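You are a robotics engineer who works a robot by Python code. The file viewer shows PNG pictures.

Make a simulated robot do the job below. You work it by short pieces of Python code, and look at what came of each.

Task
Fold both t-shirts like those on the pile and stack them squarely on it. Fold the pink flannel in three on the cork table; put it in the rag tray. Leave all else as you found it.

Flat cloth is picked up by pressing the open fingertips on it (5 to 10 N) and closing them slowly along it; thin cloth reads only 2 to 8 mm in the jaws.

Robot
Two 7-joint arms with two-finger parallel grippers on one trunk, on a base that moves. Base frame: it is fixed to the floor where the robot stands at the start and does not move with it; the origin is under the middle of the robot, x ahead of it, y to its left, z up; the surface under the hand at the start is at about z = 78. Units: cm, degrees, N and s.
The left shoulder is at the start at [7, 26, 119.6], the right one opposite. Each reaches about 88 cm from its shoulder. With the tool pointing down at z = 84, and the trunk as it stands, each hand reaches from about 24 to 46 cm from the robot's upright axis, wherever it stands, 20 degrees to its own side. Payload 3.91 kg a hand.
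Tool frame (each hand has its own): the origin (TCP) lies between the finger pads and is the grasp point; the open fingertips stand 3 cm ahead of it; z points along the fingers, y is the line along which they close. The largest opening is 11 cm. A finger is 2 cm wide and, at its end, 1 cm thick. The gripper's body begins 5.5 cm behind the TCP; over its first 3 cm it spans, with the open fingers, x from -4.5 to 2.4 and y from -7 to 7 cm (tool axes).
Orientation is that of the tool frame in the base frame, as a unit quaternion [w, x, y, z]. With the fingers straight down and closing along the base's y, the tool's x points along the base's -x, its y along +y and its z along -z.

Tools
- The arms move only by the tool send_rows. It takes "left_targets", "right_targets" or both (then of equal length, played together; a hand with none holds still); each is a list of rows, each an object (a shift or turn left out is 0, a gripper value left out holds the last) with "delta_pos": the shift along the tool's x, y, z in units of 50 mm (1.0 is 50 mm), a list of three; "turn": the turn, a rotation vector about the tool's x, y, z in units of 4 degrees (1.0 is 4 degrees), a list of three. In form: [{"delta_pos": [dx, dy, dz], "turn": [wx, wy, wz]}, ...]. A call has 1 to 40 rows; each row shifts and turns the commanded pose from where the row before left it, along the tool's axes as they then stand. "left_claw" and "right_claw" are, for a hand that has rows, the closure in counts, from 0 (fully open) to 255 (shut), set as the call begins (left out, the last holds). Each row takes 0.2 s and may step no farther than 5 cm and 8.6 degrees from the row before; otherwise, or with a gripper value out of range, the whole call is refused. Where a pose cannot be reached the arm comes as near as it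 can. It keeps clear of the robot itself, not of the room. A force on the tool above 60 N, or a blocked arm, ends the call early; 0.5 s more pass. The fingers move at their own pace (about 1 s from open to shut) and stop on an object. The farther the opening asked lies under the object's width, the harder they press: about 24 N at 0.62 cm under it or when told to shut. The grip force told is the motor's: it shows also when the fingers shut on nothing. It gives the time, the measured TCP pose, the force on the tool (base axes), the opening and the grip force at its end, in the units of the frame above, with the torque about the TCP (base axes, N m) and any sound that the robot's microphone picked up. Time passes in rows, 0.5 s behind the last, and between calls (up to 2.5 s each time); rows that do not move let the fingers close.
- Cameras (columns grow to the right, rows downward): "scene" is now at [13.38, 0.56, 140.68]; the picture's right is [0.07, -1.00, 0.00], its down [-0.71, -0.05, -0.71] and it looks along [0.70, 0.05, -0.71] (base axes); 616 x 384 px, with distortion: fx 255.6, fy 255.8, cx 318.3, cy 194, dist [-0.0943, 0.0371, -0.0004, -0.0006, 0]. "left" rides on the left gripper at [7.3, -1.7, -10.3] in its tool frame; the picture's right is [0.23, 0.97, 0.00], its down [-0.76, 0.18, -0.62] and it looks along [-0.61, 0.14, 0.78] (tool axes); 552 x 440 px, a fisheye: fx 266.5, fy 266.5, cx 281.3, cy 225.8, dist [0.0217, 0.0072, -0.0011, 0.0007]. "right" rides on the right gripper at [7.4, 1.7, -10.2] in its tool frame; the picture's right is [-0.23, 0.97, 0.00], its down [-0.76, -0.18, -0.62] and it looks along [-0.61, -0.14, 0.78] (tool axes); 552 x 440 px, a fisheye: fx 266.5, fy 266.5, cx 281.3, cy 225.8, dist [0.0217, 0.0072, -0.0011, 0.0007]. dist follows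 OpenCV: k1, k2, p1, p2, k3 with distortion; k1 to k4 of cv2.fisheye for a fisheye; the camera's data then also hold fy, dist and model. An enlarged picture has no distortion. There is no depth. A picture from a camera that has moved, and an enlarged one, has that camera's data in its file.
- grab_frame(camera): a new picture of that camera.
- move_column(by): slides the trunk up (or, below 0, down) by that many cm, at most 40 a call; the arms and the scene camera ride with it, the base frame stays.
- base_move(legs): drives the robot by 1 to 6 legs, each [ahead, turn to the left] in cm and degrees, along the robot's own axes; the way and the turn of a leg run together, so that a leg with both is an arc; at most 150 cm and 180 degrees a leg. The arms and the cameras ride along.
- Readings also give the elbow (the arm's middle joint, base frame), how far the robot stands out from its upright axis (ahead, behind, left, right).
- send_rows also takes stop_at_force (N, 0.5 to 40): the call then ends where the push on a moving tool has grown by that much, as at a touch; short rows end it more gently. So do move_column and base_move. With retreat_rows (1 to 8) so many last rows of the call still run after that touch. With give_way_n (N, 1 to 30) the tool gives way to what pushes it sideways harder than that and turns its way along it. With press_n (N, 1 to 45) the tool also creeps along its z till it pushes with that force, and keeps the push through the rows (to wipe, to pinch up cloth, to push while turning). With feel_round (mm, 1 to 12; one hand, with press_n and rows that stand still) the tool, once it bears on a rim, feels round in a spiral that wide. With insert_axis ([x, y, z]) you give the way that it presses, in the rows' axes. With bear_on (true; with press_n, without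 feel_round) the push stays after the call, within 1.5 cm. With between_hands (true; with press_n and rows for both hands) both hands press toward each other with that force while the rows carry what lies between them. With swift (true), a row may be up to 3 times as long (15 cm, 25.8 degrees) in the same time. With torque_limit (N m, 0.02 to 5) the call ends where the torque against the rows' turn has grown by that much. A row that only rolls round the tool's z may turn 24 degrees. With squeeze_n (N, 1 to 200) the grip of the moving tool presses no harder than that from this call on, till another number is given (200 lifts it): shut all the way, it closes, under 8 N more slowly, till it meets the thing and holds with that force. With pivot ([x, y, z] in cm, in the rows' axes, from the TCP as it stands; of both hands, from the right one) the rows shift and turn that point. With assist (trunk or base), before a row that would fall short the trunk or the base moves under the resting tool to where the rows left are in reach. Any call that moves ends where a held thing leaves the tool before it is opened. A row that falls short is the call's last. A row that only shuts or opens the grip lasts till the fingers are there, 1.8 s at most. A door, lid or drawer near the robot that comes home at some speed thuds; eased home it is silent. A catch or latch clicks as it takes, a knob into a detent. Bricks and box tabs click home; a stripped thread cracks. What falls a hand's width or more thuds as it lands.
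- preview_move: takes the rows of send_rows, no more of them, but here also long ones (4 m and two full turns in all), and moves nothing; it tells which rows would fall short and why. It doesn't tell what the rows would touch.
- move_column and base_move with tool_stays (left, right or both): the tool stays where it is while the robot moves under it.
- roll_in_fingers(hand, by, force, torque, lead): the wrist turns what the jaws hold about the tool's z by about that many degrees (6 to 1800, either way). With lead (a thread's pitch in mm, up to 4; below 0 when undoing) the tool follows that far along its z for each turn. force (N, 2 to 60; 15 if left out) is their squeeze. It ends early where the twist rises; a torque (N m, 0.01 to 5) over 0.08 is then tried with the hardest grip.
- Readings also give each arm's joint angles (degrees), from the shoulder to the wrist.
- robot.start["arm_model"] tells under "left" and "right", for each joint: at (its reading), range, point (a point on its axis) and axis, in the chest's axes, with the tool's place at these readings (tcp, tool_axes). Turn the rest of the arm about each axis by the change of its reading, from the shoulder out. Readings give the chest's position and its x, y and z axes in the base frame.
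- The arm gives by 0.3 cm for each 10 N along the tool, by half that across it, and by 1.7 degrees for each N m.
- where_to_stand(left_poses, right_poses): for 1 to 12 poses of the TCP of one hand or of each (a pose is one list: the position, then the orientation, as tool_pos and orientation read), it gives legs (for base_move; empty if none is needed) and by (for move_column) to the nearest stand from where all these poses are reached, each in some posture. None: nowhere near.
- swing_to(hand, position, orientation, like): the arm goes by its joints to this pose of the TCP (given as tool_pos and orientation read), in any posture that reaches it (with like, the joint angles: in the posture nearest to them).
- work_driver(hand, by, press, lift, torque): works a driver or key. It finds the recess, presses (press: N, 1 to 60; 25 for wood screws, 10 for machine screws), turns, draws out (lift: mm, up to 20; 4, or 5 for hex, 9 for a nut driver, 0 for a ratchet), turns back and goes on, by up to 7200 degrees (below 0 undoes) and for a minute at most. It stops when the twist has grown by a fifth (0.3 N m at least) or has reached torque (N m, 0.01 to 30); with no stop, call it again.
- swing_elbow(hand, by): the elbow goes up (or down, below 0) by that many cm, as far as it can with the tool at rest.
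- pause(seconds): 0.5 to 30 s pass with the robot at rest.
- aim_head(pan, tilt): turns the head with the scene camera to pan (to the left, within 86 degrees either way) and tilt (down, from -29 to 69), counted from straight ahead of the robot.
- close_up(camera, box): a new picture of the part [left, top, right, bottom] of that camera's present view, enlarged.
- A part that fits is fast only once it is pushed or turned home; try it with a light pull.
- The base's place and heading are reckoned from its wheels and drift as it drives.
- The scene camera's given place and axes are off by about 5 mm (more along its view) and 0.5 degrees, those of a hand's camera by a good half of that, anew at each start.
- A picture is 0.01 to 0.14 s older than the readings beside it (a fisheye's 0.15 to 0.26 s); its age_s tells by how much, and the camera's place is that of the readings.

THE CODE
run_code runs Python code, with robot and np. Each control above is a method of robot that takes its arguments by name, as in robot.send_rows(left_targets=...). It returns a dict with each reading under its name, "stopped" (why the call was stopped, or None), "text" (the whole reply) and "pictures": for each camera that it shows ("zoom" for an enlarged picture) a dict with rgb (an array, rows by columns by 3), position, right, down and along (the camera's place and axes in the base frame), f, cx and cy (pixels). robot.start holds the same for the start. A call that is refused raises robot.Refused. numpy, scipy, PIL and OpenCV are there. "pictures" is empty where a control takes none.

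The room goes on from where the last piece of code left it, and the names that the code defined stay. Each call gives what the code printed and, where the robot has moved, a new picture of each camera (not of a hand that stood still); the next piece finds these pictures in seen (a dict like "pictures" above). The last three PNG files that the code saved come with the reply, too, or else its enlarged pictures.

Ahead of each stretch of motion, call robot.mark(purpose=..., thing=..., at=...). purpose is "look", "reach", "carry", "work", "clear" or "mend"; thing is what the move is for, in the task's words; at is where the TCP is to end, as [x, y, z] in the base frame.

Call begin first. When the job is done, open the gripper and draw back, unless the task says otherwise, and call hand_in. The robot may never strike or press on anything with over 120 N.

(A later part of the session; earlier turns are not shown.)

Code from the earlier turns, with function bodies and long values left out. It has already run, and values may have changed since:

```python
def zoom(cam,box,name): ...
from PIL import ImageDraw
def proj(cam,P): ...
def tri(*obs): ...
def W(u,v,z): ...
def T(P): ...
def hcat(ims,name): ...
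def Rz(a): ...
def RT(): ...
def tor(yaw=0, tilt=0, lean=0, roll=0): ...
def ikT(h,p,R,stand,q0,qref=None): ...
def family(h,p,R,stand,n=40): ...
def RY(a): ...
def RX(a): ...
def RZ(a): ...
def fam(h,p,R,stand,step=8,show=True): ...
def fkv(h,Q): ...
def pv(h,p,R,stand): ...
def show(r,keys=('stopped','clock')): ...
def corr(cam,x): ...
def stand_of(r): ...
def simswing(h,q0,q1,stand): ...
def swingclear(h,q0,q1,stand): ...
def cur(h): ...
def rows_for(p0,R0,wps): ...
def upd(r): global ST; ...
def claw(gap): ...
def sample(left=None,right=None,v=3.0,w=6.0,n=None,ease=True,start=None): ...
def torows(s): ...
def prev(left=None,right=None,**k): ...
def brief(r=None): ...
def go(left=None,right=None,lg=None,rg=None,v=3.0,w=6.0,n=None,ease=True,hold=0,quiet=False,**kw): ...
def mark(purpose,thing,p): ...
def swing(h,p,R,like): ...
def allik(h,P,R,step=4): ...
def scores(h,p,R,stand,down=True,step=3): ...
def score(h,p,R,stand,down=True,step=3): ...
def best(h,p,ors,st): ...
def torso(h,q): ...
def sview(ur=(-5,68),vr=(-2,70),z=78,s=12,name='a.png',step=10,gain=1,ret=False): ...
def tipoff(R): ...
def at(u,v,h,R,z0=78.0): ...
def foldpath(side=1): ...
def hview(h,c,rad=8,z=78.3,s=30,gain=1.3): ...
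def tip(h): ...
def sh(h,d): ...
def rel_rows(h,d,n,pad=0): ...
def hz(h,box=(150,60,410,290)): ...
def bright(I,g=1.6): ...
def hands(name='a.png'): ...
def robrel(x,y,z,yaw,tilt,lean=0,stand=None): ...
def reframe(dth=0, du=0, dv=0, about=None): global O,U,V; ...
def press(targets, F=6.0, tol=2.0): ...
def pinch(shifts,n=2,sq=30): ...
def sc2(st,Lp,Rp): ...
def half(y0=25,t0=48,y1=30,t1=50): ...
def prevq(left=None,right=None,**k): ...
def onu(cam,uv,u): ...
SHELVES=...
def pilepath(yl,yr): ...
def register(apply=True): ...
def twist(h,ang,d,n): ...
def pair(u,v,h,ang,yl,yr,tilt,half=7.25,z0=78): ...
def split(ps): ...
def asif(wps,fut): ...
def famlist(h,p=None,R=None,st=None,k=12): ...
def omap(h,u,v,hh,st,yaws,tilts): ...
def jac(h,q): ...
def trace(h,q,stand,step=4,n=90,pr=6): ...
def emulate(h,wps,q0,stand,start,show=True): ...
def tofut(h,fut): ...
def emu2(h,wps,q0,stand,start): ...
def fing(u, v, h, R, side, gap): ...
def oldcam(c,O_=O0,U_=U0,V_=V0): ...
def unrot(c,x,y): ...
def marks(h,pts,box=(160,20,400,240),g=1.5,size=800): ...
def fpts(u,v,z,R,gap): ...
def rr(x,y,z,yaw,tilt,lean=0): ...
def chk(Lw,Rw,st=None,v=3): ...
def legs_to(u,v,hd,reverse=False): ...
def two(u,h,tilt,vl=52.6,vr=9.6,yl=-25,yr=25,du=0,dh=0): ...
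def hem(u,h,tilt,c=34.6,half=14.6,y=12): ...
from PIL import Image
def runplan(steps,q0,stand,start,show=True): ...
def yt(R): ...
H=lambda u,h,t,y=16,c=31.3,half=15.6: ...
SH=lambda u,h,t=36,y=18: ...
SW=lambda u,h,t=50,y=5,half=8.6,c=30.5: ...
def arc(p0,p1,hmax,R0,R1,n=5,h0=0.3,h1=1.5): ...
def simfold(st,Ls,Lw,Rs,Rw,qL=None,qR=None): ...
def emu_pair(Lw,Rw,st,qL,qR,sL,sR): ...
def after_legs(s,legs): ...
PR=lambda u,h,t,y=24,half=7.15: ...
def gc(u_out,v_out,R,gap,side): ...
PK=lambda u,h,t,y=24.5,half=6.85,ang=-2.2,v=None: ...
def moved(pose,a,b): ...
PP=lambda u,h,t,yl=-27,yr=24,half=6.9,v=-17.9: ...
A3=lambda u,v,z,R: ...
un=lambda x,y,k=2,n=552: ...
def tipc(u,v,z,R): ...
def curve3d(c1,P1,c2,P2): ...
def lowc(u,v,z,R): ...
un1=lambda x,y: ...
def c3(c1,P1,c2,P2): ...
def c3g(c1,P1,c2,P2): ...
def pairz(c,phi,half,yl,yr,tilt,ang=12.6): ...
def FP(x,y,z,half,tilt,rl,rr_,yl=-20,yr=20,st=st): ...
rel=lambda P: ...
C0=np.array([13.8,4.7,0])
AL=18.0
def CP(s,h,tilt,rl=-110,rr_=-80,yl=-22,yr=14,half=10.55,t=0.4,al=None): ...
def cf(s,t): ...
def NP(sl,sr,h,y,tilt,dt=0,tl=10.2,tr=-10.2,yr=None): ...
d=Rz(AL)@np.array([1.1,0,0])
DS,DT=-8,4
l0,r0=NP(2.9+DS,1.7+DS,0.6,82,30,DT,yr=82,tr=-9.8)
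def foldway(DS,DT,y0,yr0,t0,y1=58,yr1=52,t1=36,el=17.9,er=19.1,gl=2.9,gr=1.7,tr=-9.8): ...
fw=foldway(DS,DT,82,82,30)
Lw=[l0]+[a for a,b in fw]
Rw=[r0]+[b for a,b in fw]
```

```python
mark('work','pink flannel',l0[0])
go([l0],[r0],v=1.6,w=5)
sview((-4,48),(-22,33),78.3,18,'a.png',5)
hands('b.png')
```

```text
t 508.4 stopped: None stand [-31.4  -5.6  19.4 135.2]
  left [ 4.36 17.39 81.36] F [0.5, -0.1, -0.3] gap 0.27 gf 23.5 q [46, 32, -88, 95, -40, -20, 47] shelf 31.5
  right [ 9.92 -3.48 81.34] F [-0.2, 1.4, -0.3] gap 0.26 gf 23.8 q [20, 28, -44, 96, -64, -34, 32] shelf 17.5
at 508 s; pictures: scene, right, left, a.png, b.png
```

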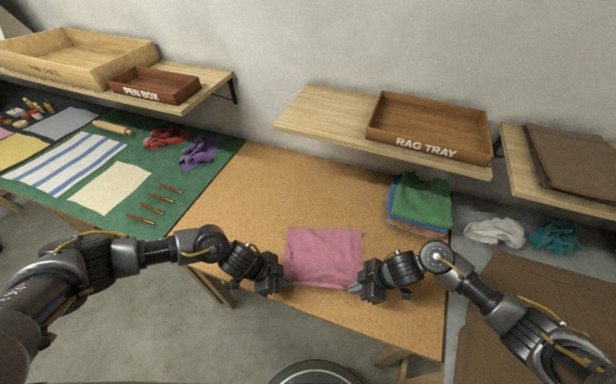

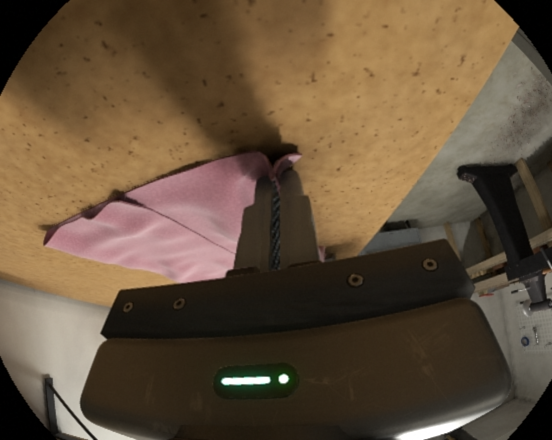

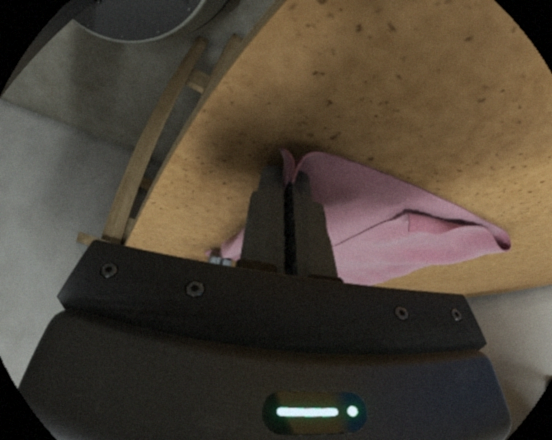

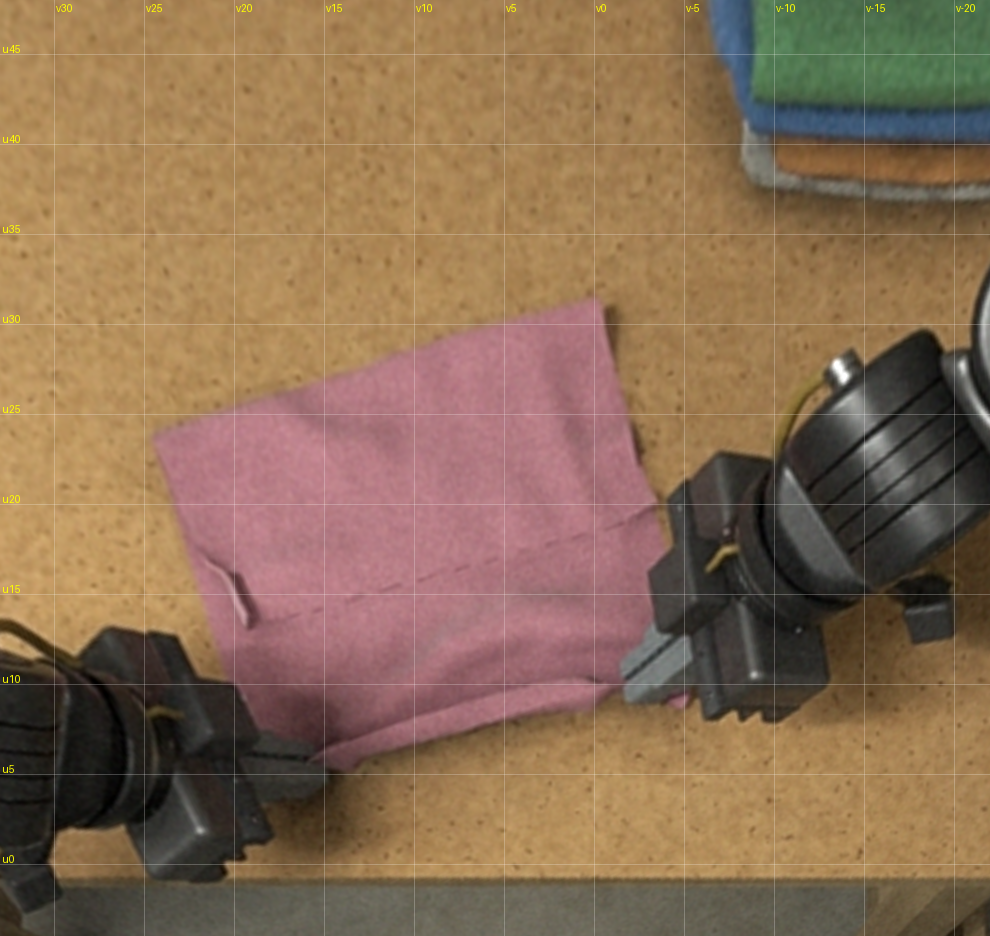

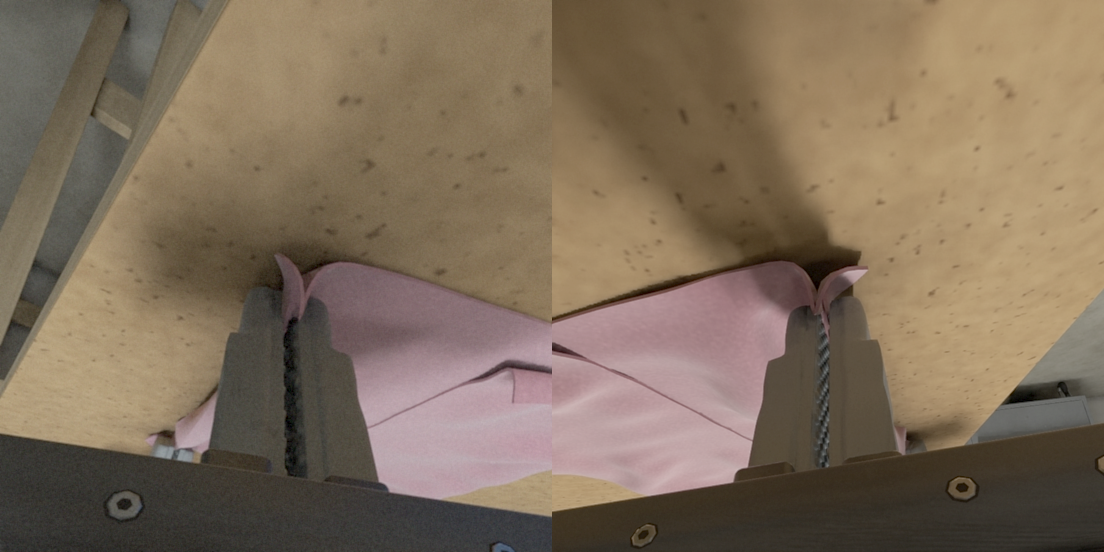

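```python
mark('work','pink flannel',fw[-1][0][0])
go([a for a,b in fw],[b for a,b in fw],v=1.6,w=5)
sview((-4,48),(-22,33),78.3,18,'a.png',5)
hands('b.png')
```

```text
t 512.1 stopped: None stand [-31.3  -5.6  19.4 135.4]
  left [18.03 21.87 82.52] F [1.2, -3.7, -0.2] gap 0.27 gf 24.0 q [48, 26, -80, 76, -33, -16, 55] shelf 23.7
  right [25.7   1.7  82.46] F [-1.1, 5.3, 0.3] gap 0.26 gf 24.0 q [28, 20, -39, 76, -47, -33, 35] shelf 4.1
at 512 s; pictures: scene, right, left, a.png, b.png
```

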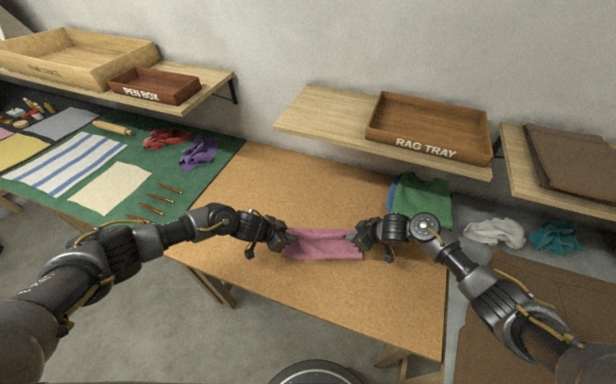

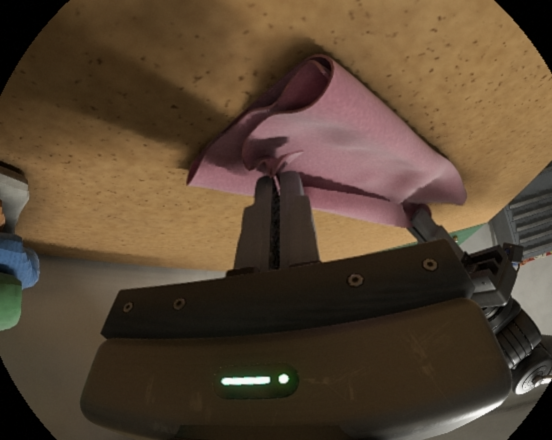

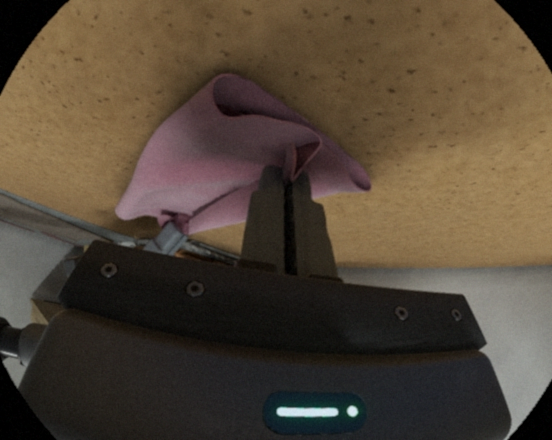

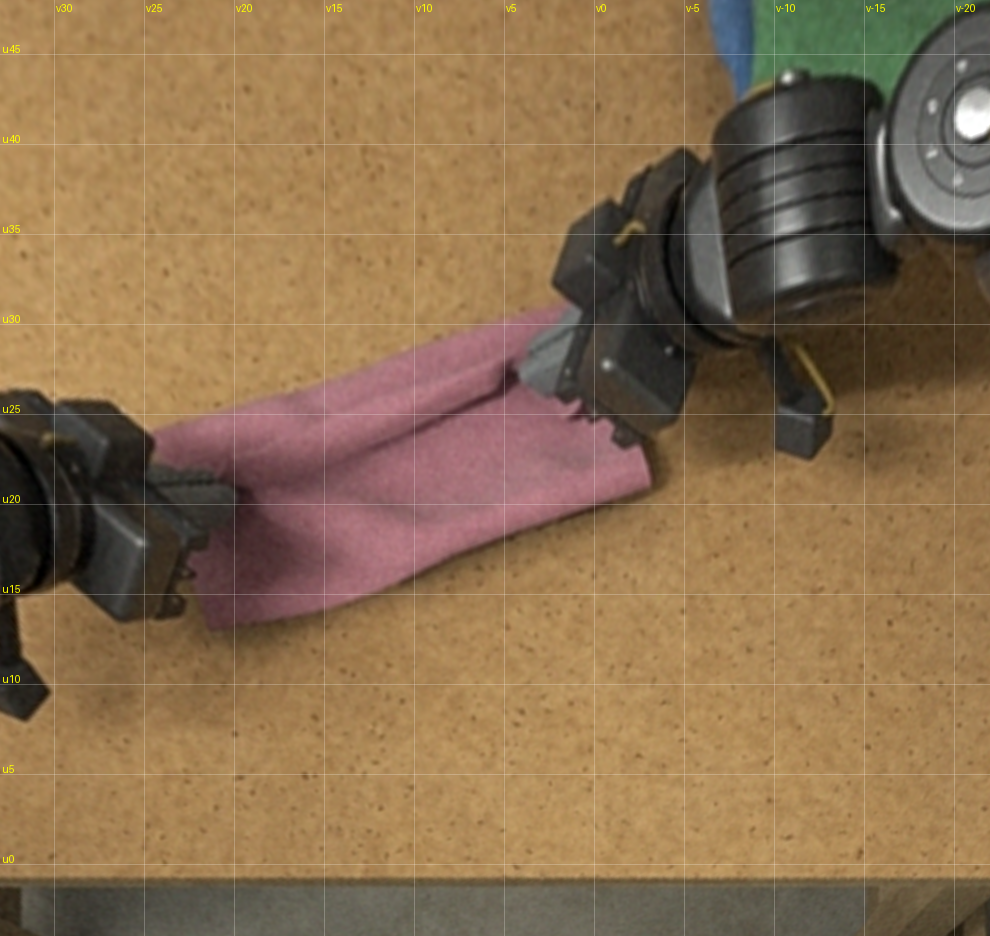

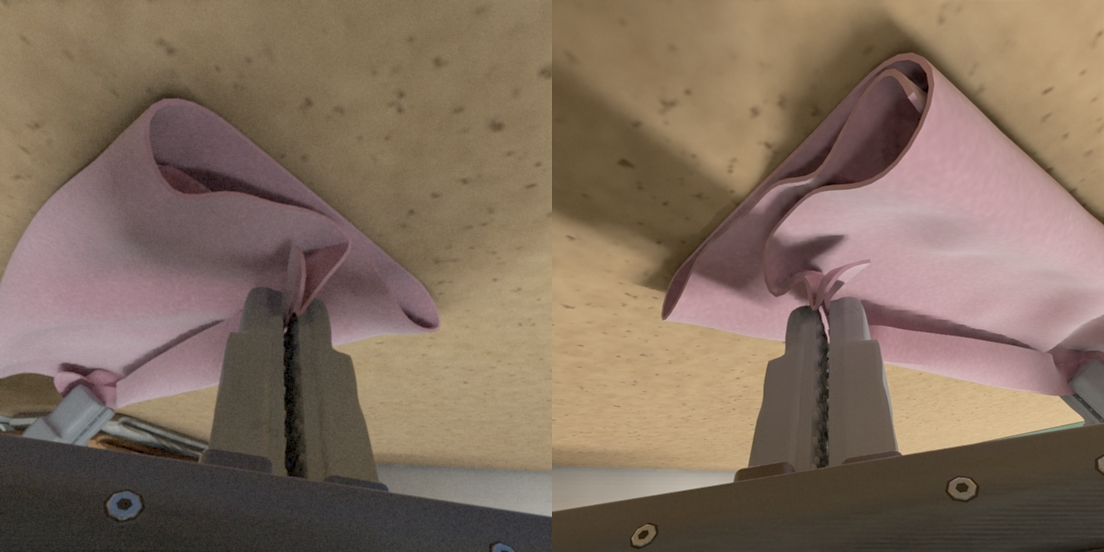

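```python
a=robot.close_up(camera='left',box=[110,130,330,290])['pictures']['zoom']['rgb']
b=robot.close_up(camera='right',box=[240,110,480,270])['pictures']['zoom']['rgb']
Image.fromarray(a).save('a.png'); Image.fromarray(b).save('b.png')
sview((10,36),(-6,28),79,30,'c.png',2)
```

```text
at 512 s; pictures: a.png, b.png, c.png
```

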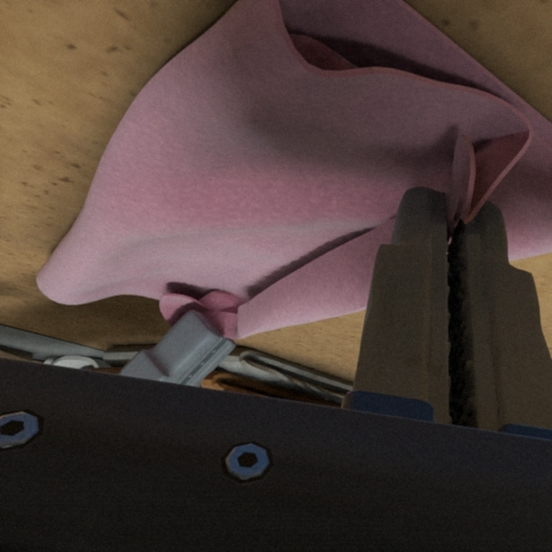

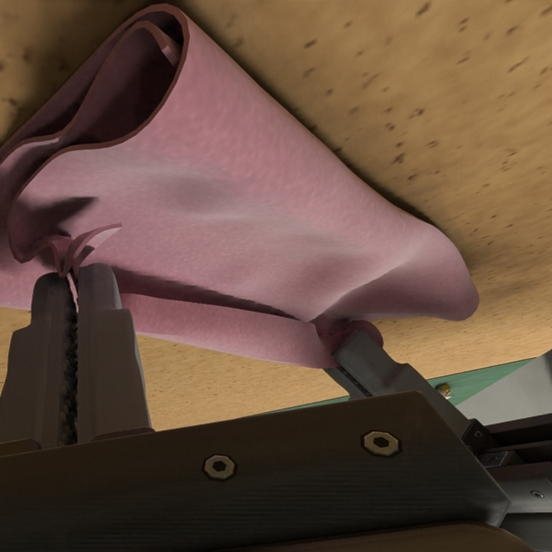

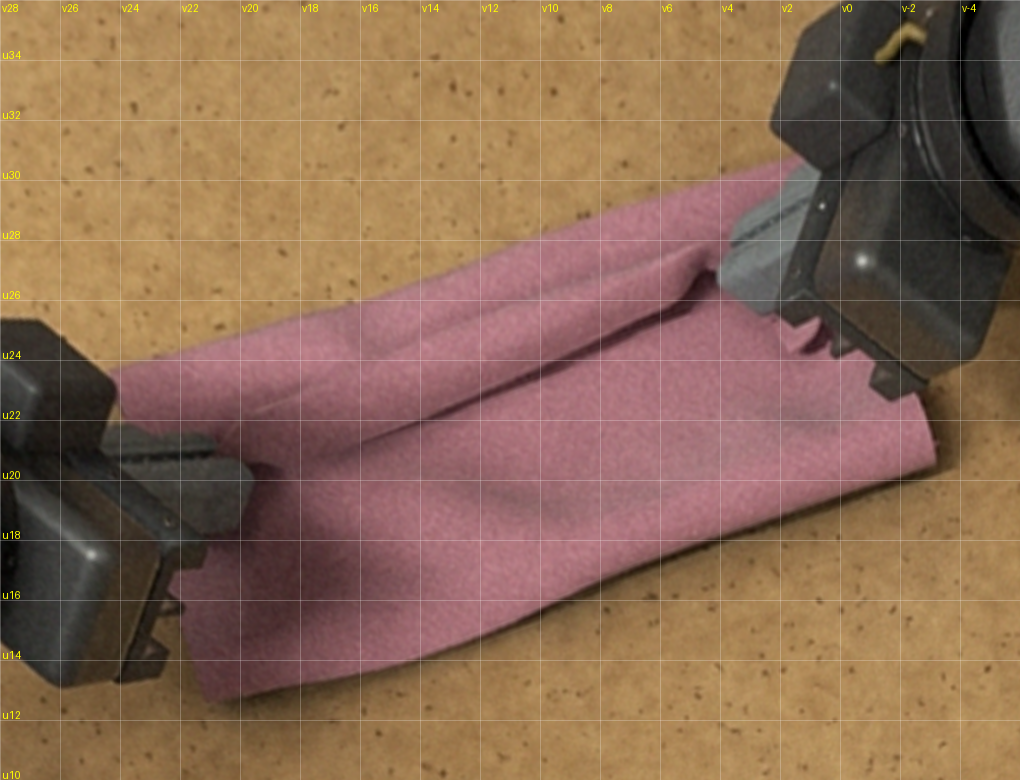

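```python
print(SHELVES)
w=[NP(9.9+1.0,11.1+1.0,1.5,58,36,DT,tr=-9.8,yr=52),
   NP(9.9+5.0,11.1+4.6,1.2,52,34,DT,tr=-9.3,yr=42),
   NP(9.9+6.5,11.1+5.6,2.0,46,32,DT,tr=-9.2,yr=36),
   NP(9.9+6,11.1+5,5.0,36,30,DT,tr=-10.5,yr=28)]
for k in range(1,5): chk([a for a,b in w[:k]],[b for a,b in w[:k]])
```

```text
[((35.5, 63), (-27.5, 32), (110.6, 112.6)), ((32.5, 63), (61, 150), (110.6, 119)), ((32.5, 63), (-150, -30.4), (110.6, 118)), ((62.5, 80), (-200, 200), (0, 300)), ((37, 60), (-26, 5.5), (112, 116.4)), ((40, 63), (-25, -22), (109.5, 111)), ((50, 63), (-25, -22), (105, 111)), ((57, 63), (-25, -22), (98, 111)), ((50, 63), (-35, -32), (105, 111)), ((57, 63), (-35, -32), (98, 111)), ((50, 63), (26, 29), (105, 111)), ((57, 63), (26, 29), (98, 111)), ((36.3, 61), (-29, -6.2), (78, 88.5))]
  left err 0.0 end [ 49.  25. -80.  73. -33. -14.  55.] shelf 23.2 elbow z 112
  right err 0.0 end [ 29.  20. -39.  73. -46. -33.  34.] shelf 3.3 elbow z 105
  every row is in reach
  left err 0.0 end [ 51.  20. -79.  63. -35. -14.  57.] shelf 20.5 elbow z 113
  right err 0.0 end [ 32.  15. -39.  67. -40. -38.  37.] shelf 2.2 elbow z 105
  every row is in reach
  left err 0.0 end [ 52.  18. -78.  62. -37. -19.  63.] shelf 18.7 elbow z 113
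  right err 0.0 end [ 33.  13. -38.  67. -39. -44.  41.] shelf 2.3 elbow z 105
  every row is in reach
  left err 0.0 end [ 52.  19. -74.  71. -42. -31.  76.] shelf 17.6 elbow z 114
  right err 0.0 end [ 31.  13. -33.  75. -44. -55.  51.] shelf 2.3 elbow z 105
  every row is in reach
at 512 s; pictures: scene
```

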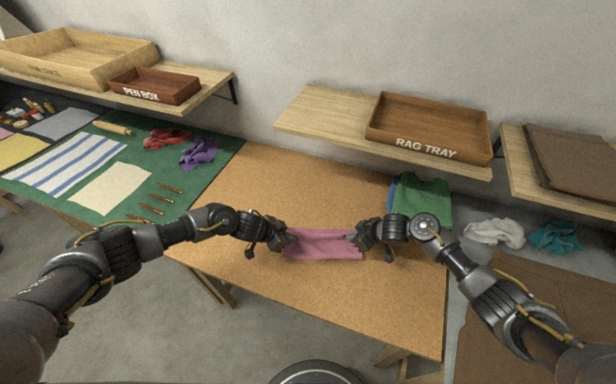

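```python
mark('clear','pink flannel',w[-1][0][0])
w[0]=NP(9.9+0.5,11.1+0.5,1.5,58,36,DT,tr=-9.8,yr=52)
go([a for a,b in w],[b for a,b in w],lg=3.0,rg=3.0,v=0.9,w=4)
sview((6,40),(-8,30),78.5,26,'a.png',2)
hands('b.png')
```

```text
t 515.1 stopped: None stand [-31.3  -5.6  19.4 135.4]
  left [23.73 23.6  86.02] F [0.3, 0.7, -0.6] gap 3.07 gf 0.1 q [52, 20, -75, 71, -42, -31, 76] shelf 17.7
  right [30.61  2.83 86.07] F [0.0, 1.1, -0.1] gap 3.06 gf 0.1 q [31, 13, -33, 76, -44, -55, 50] shelf 4.0
at 515 s; pictures: scene, right, left, a.png, b.png
```

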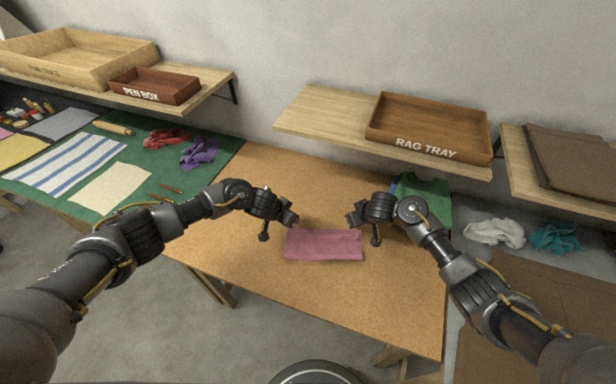

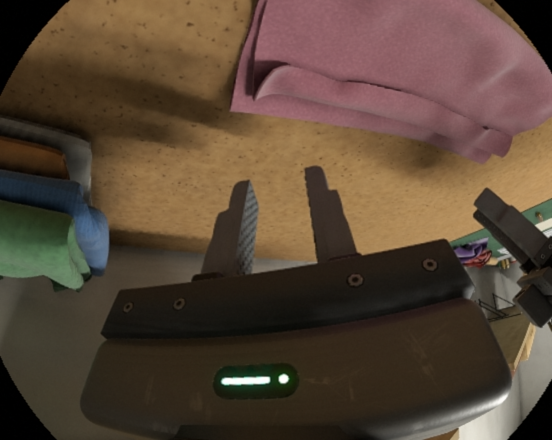

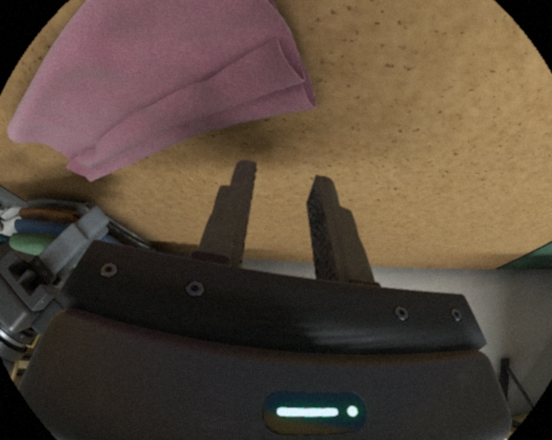

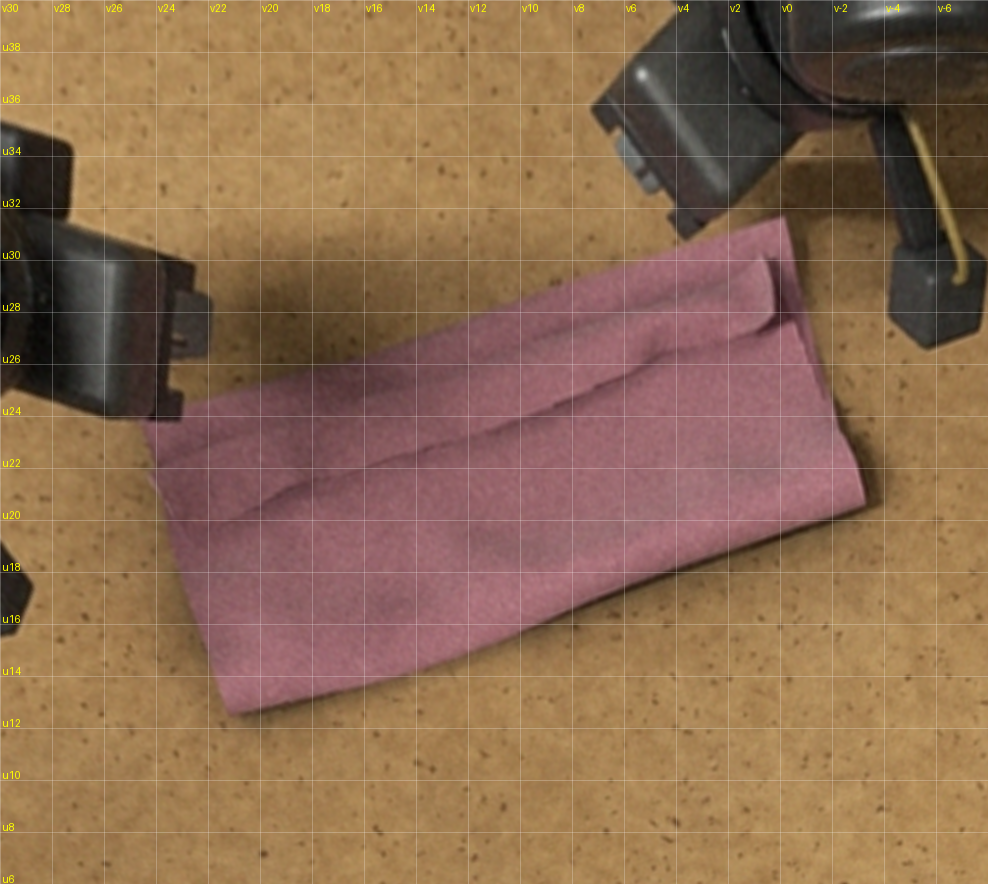

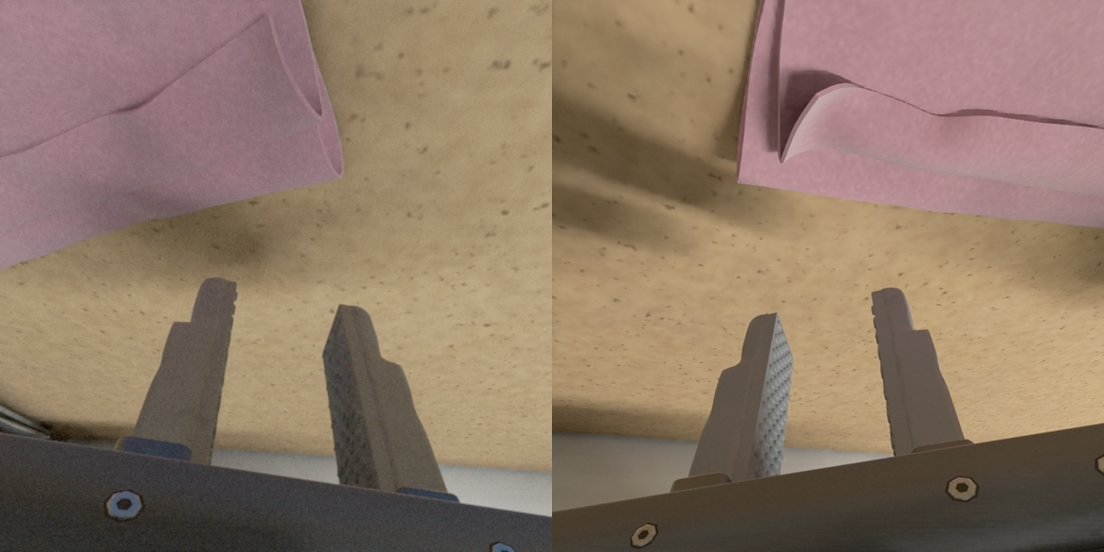

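```python
pl=zoom('left',[200,0,360,130],'a.png'); pr=zoom('right',[200,0,360,130],'b.png')
pl2=robot.close_up(camera='left',box=[0,80,160,210])['pictures']['zoom']; pr2=robot.close_up(camera='right',box=[400,50,552,180])['pictures']['zoom']
hcat([Image.fromarray(pl2['rgb']),Image.fromarray(pr2['rgb'])],'c.png')
```

```text
at 515 s; pictures: a.png, b.png, c.png
```

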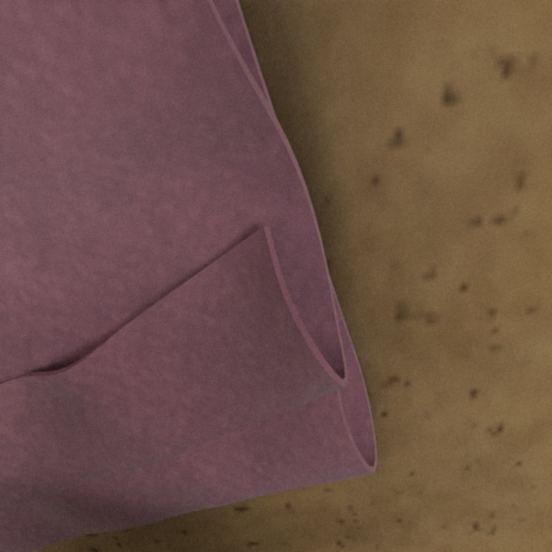

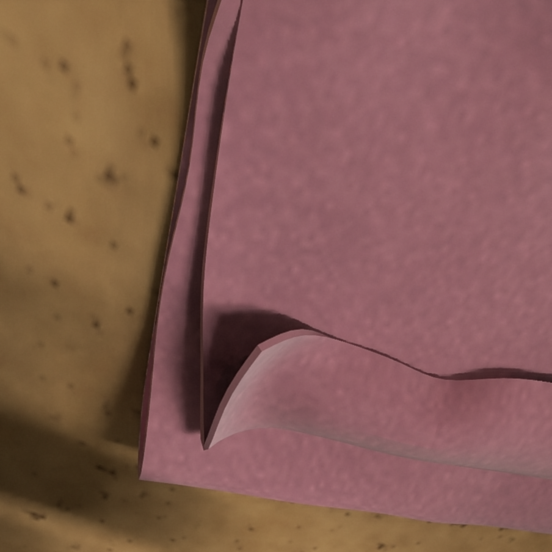

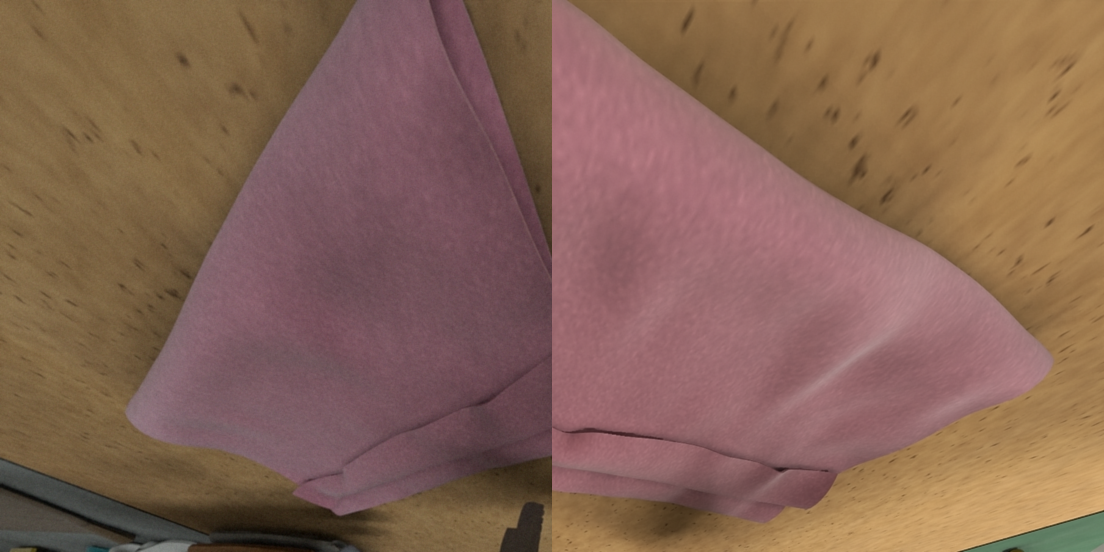

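```python
def st_(P):
    p=T(P); q=Rz(-AL)@(np.array([p[0],p[1],0])-np.array([C0[0],C0[1],0])); return np.round([q[0],q[1],p[2]-78],2)
for nm,o in {'bandL':((pl,(267,227)),(pr2,(276,471))),'bandfoldL':((pl,(343,385)),(pr2,(256,508))),'farL':((pl,(374,470)),(pr2,(216,522))),
             'bandR':((pr,(260,345)),(pl2,(295,487))),'farR':((pr,(141,479)),(pl2,(338,515))),'notchR':((pr,(440,378)),(pl2,(343,466)))}.items():
    P,e=tri(*o); print(nm,st_(P),e)
```

```text
bandL [11.06 15.67  0.22] [0.37, 0.37]
bandfoldL [13.16 16.36  1.54] [0.26, 0.26]
farL [15.5  16.2   1.05] [0.18, 0.18]
bandR [11.32 -7.9   1.96] [0.37, 0.37]
farR [14.89 -9.51  1.78] [0.17, 0.17]
notchR [12.11 -3.7   0.41] [0.44, 0.44]
at 515 s; pictures: none, as the robot has not moved
```

```python
def SP(s,h,y=16,tilt=26,tl=10.7,tr=-4.9): return NP(s,s,h,y,tilt,0,tl=tl,tr=tr)
w=[SP(12,4.0,22,27,tl=11.8,tr=-5.5),SP(9.6,2.3),SP(9.8,0.75),SP(11,0.65),SP(16.6,0.62),SP(17.8,1.2),SP(17.5,4.0,18,28,tl=12,tr=-6.2)]
chk([a for a,b in w],[b for a,b in w])
```

```text
left err 0.0 end [ 52.  11. -73.  63. -42. -42.  89.] shelf 15.7 elbow z 113
  right err 0.0 end [ 33.  11. -36.  70. -37. -59.  55.] shelf 3.5 elbow z 105
  every row is in reach
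at 515 s; pictures: scene
```

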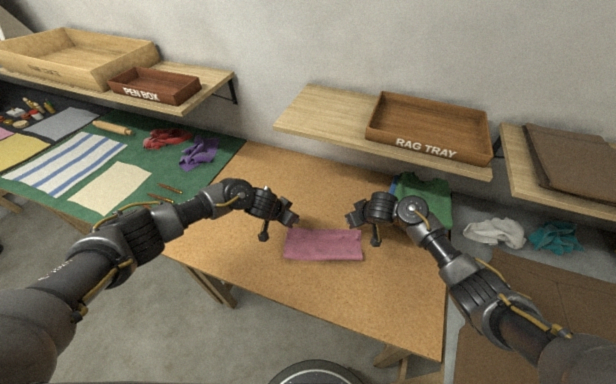

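```python
w[4]=SP(17.0,0.62); w[5]=SP(18.0,1.2); w[6]=SP(17.2,4.0,18,28,tl=12,tr=-6.2)
mark('mend','pink flannel',w[4][0][0])
go([a for a,b in w[:3]],[b for a,b in w[:3]],lg=7,rg=7,v=1.6,w=5)
go([a for a,b in w[3:]],[b for a,b in w[3:]],v=0.9,w=4)
sview((6,40),(-8,30),78.5,26,'a.png',2)
hands('b.png')
```

```text
t 517.3 stopped: None stand [-31.4  -5.7  19.4 135.2]
  left [19.15 17.8  81.79] F [0.1, 0.8, -0.1] gap 6.98 gf 0.1 q [45, 14, -74, 75, -42, -51, 96] shelf 22.3
  right [24.04  2.62 81.79] F [0.1, 1.0, 0.2] gap 6.96 gf 0.0 q [24, 12, -39, 82, -33, -64, 58] shelf 8.6
t 520.9 stopped: None stand [-31.3  -5.6  19.4 135.3]
  left [25.79 21.48 85.01] F [0.2, 0.7, -0.3] gap 6.98 gf 0.1 q [52, 12, -73, 64, -42, -42, 90] shelf 16.1
  right [31.55  3.78 85.04] F [0.2, 1.3, -0.1] gap 6.96 gf 0.0 q [32, 11, -36, 71, -37, -59, 55] shelf 3.8
at 521 s; pictures: scene, right, left, a.png, b.png
```

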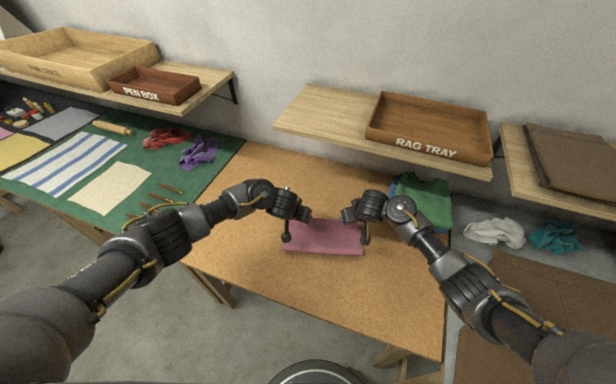

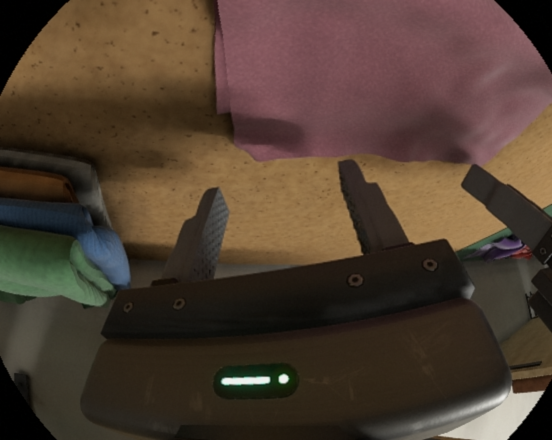

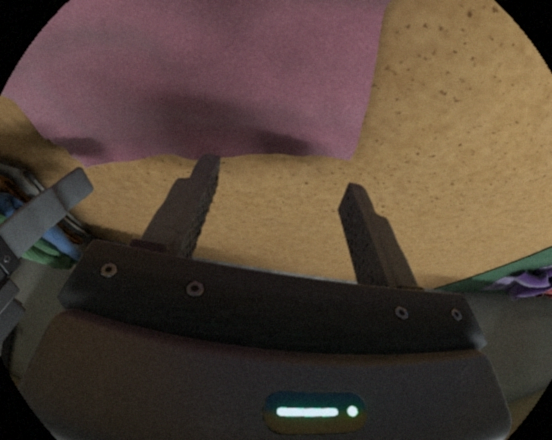

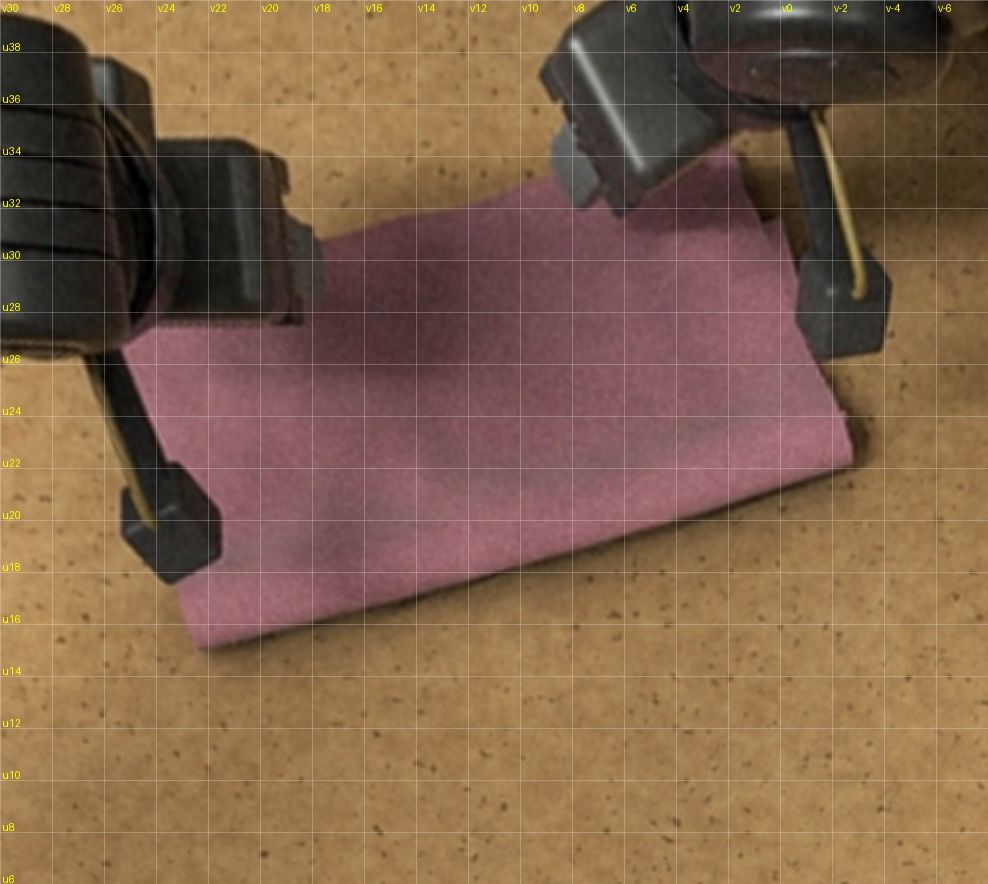

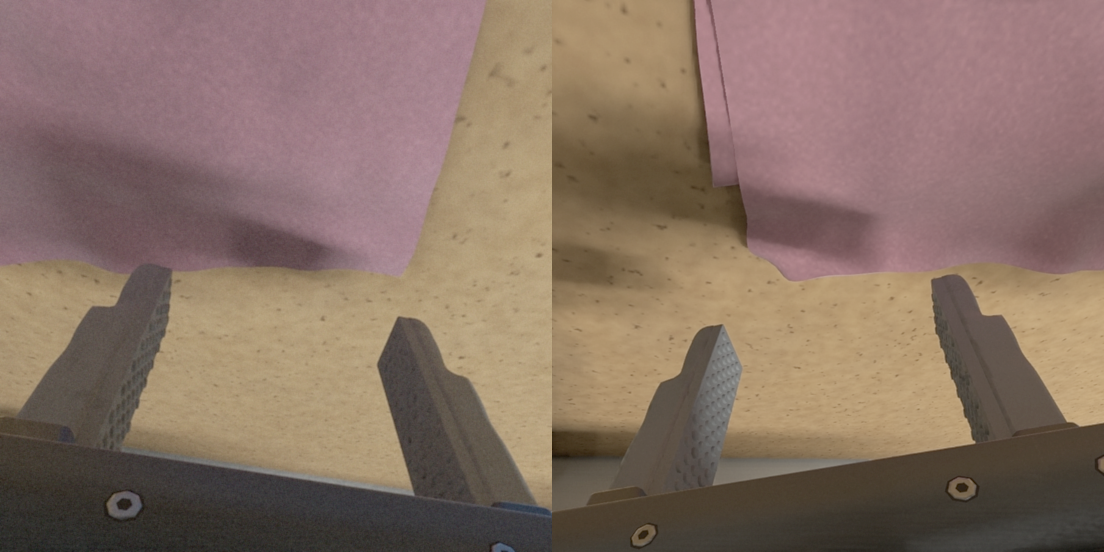

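```python
def cview(cam,sr,tr,z,sc=30,gain=1.2):
    # top view in the cloth frame
    H=int((sr[1]-sr[0])*sc); Wd=int((tr[1]-tr[0])*sc)
    ss=sr[1]-(np.arange(H)+.5)/sc; tt=tr[1]-(np.arange(Wd)+.5)/sc
    S,Tt=np.meshgrid(ss,tt,indexing='ij')
    o=W(*cf(0,0),z); es=W(*cf(1,0),z)-o; et=W(*cf(0,1),z)-o
    P=o+S[...,None]*es+Tt[...,None]*et
    uv=proj(cam,P.reshape(-1,3)).reshape(H,Wd,2).astype(np.float32)
    import cv2
    I=cv2.remap(cam['rgb'],uv[...,0],uv[...,1],cv2.INTER_CUBIC)
    I=Image.fromarray(np.clip(I*gain,0,255).astype(np.uint8)); d=ImageDraw.Draw(I,'RGBA')
    for s in range(int(np.ceil(sr[0]/2))*2,int(sr[1])+1,2): y=(sr[1]-s)*sc; d.line([(0,y),(Wd,y)],fill=(255,255,255,60)); d.text((2,y),'s%d'%s,fill=(255,255,0))
    for t in range(int(np.ceil(tr[0]/2))*2,int(tr[1])+1,2): x=(tr[1]-t)*sc; d.line([(x,0),(x,H)],fill=(255,255,255,60)); d.text((x,2),'t%d'%t,fill=(255,255,0))
    return I
def cl3(z=78.4,sr=(0,24),tr=(-14,20)):
    cview(robot.grab_frame(camera='left')['pictures']['left'],sr,tr,z).save('a.png')
    cview(robot.grab_frame(camera='right')['pictures']['right'],sr,tr,z).save('b.png')
    I,p=sview((6,40),(-8,30),78.5,26,None,2,ret=True)
    cview(p,sr,tr,z+0.4,gain=1).save('c.png')
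cl3()
```

```text
at 521 s; pictures: a.png, b.png, c.png
```

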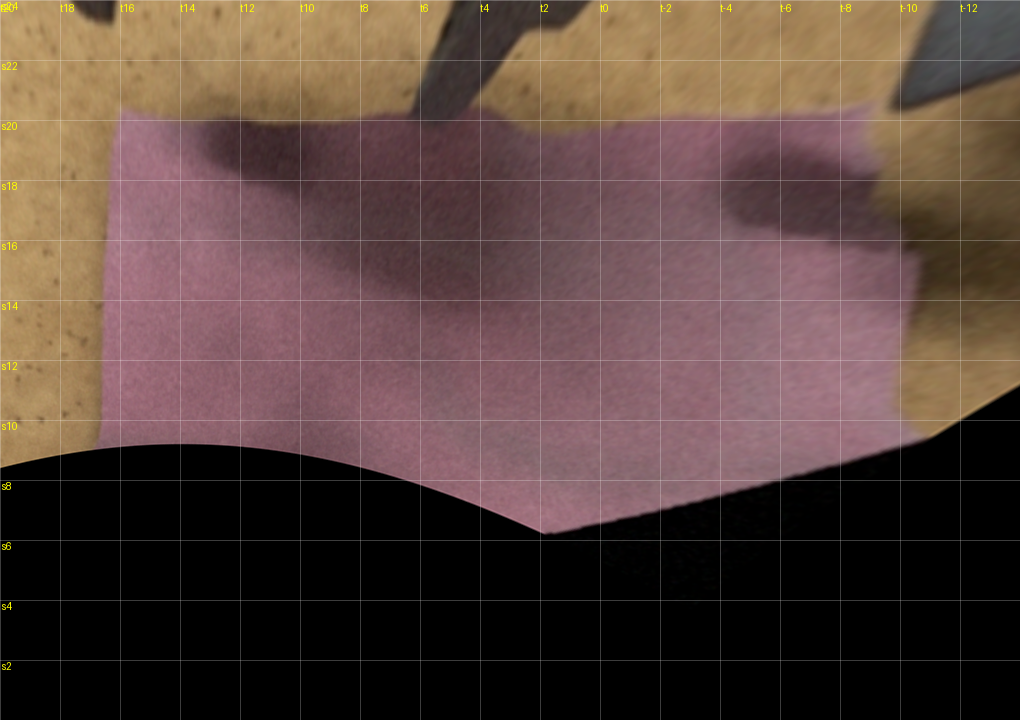

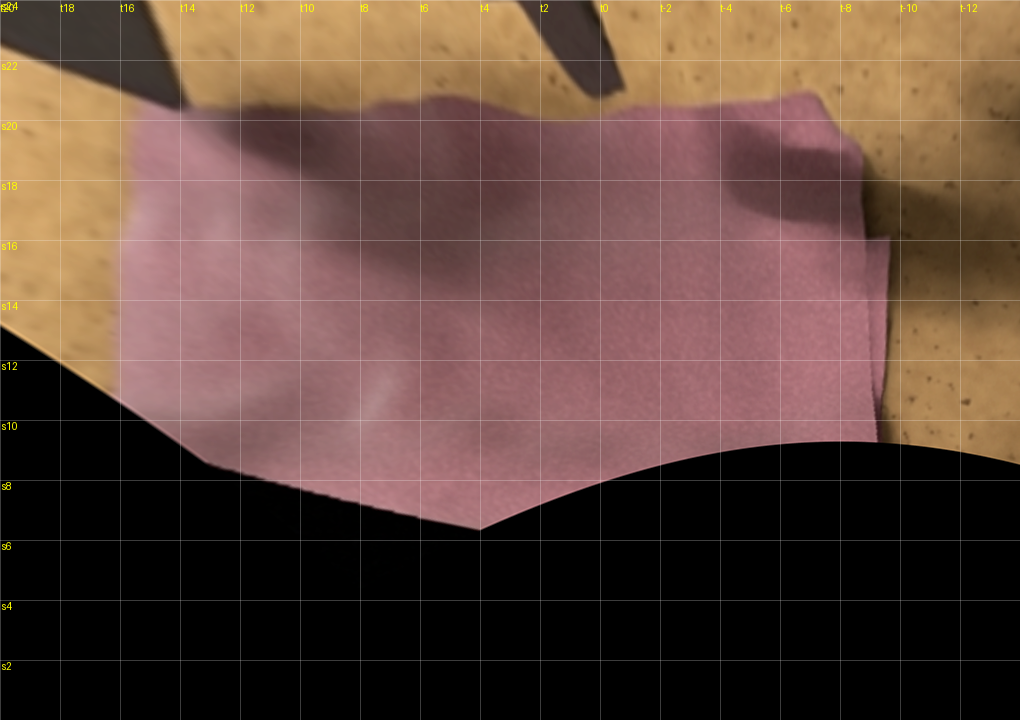

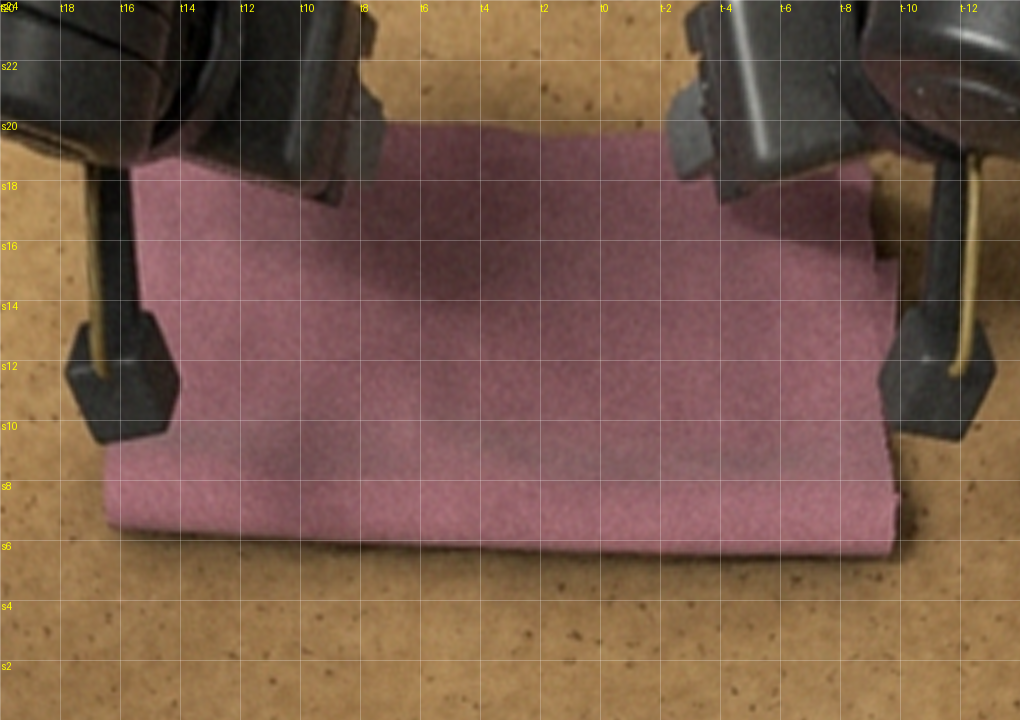

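```python
def SP2(sl,sr,h,y=16,tilt=26,tl=10.9,tr=-4.9): return NP(sl,sr,h,y,tilt,0,tl=tl,tr=tr)
w=[SP2(14.8,14.6,2.2),SP2(14.0,13.8,0.65),SP2(13.0,12.9,0.6),SP2(9.7,9.9,0.6,tl=10.6,tr=-5.2)]
if chk([a for a,b in w],[b for a,b in w]):
    mark('mend','pink flannel',w[-1][0][0])
    go([a for a,b in w],[b for a,b in w],v=0.8,w=4)
    cl3()
```

```text
left err 0.0 end [ 45.  14. -75.  74. -41. -51.  96.] shelf 16.4 elbow z 109
  right err 0.0 end [ 24.  13. -40.  81. -32. -64.  59.] shelf 4.1 elbow z 102
  every row is in reach
t 523.9 stopped: None stand [-31.3  -5.6  19.4 135.3]
  left [19.14 17.82 81.61] F [0.5, 0.6, -0.5] gap 6.98 gf 0.1 q [45, 14, -75, 74, -41, -51, 95] shelf 22.6
  right [24.34  2.47 81.6 ] F [0.0, 1.0, 0.2] gap 6.96 gf 0.0 q [24, 13, -40, 81, -32, -64, 58] shelf 8.2
at 524 s; pictures: scene, right, left, a.png, b.png, c.png
```

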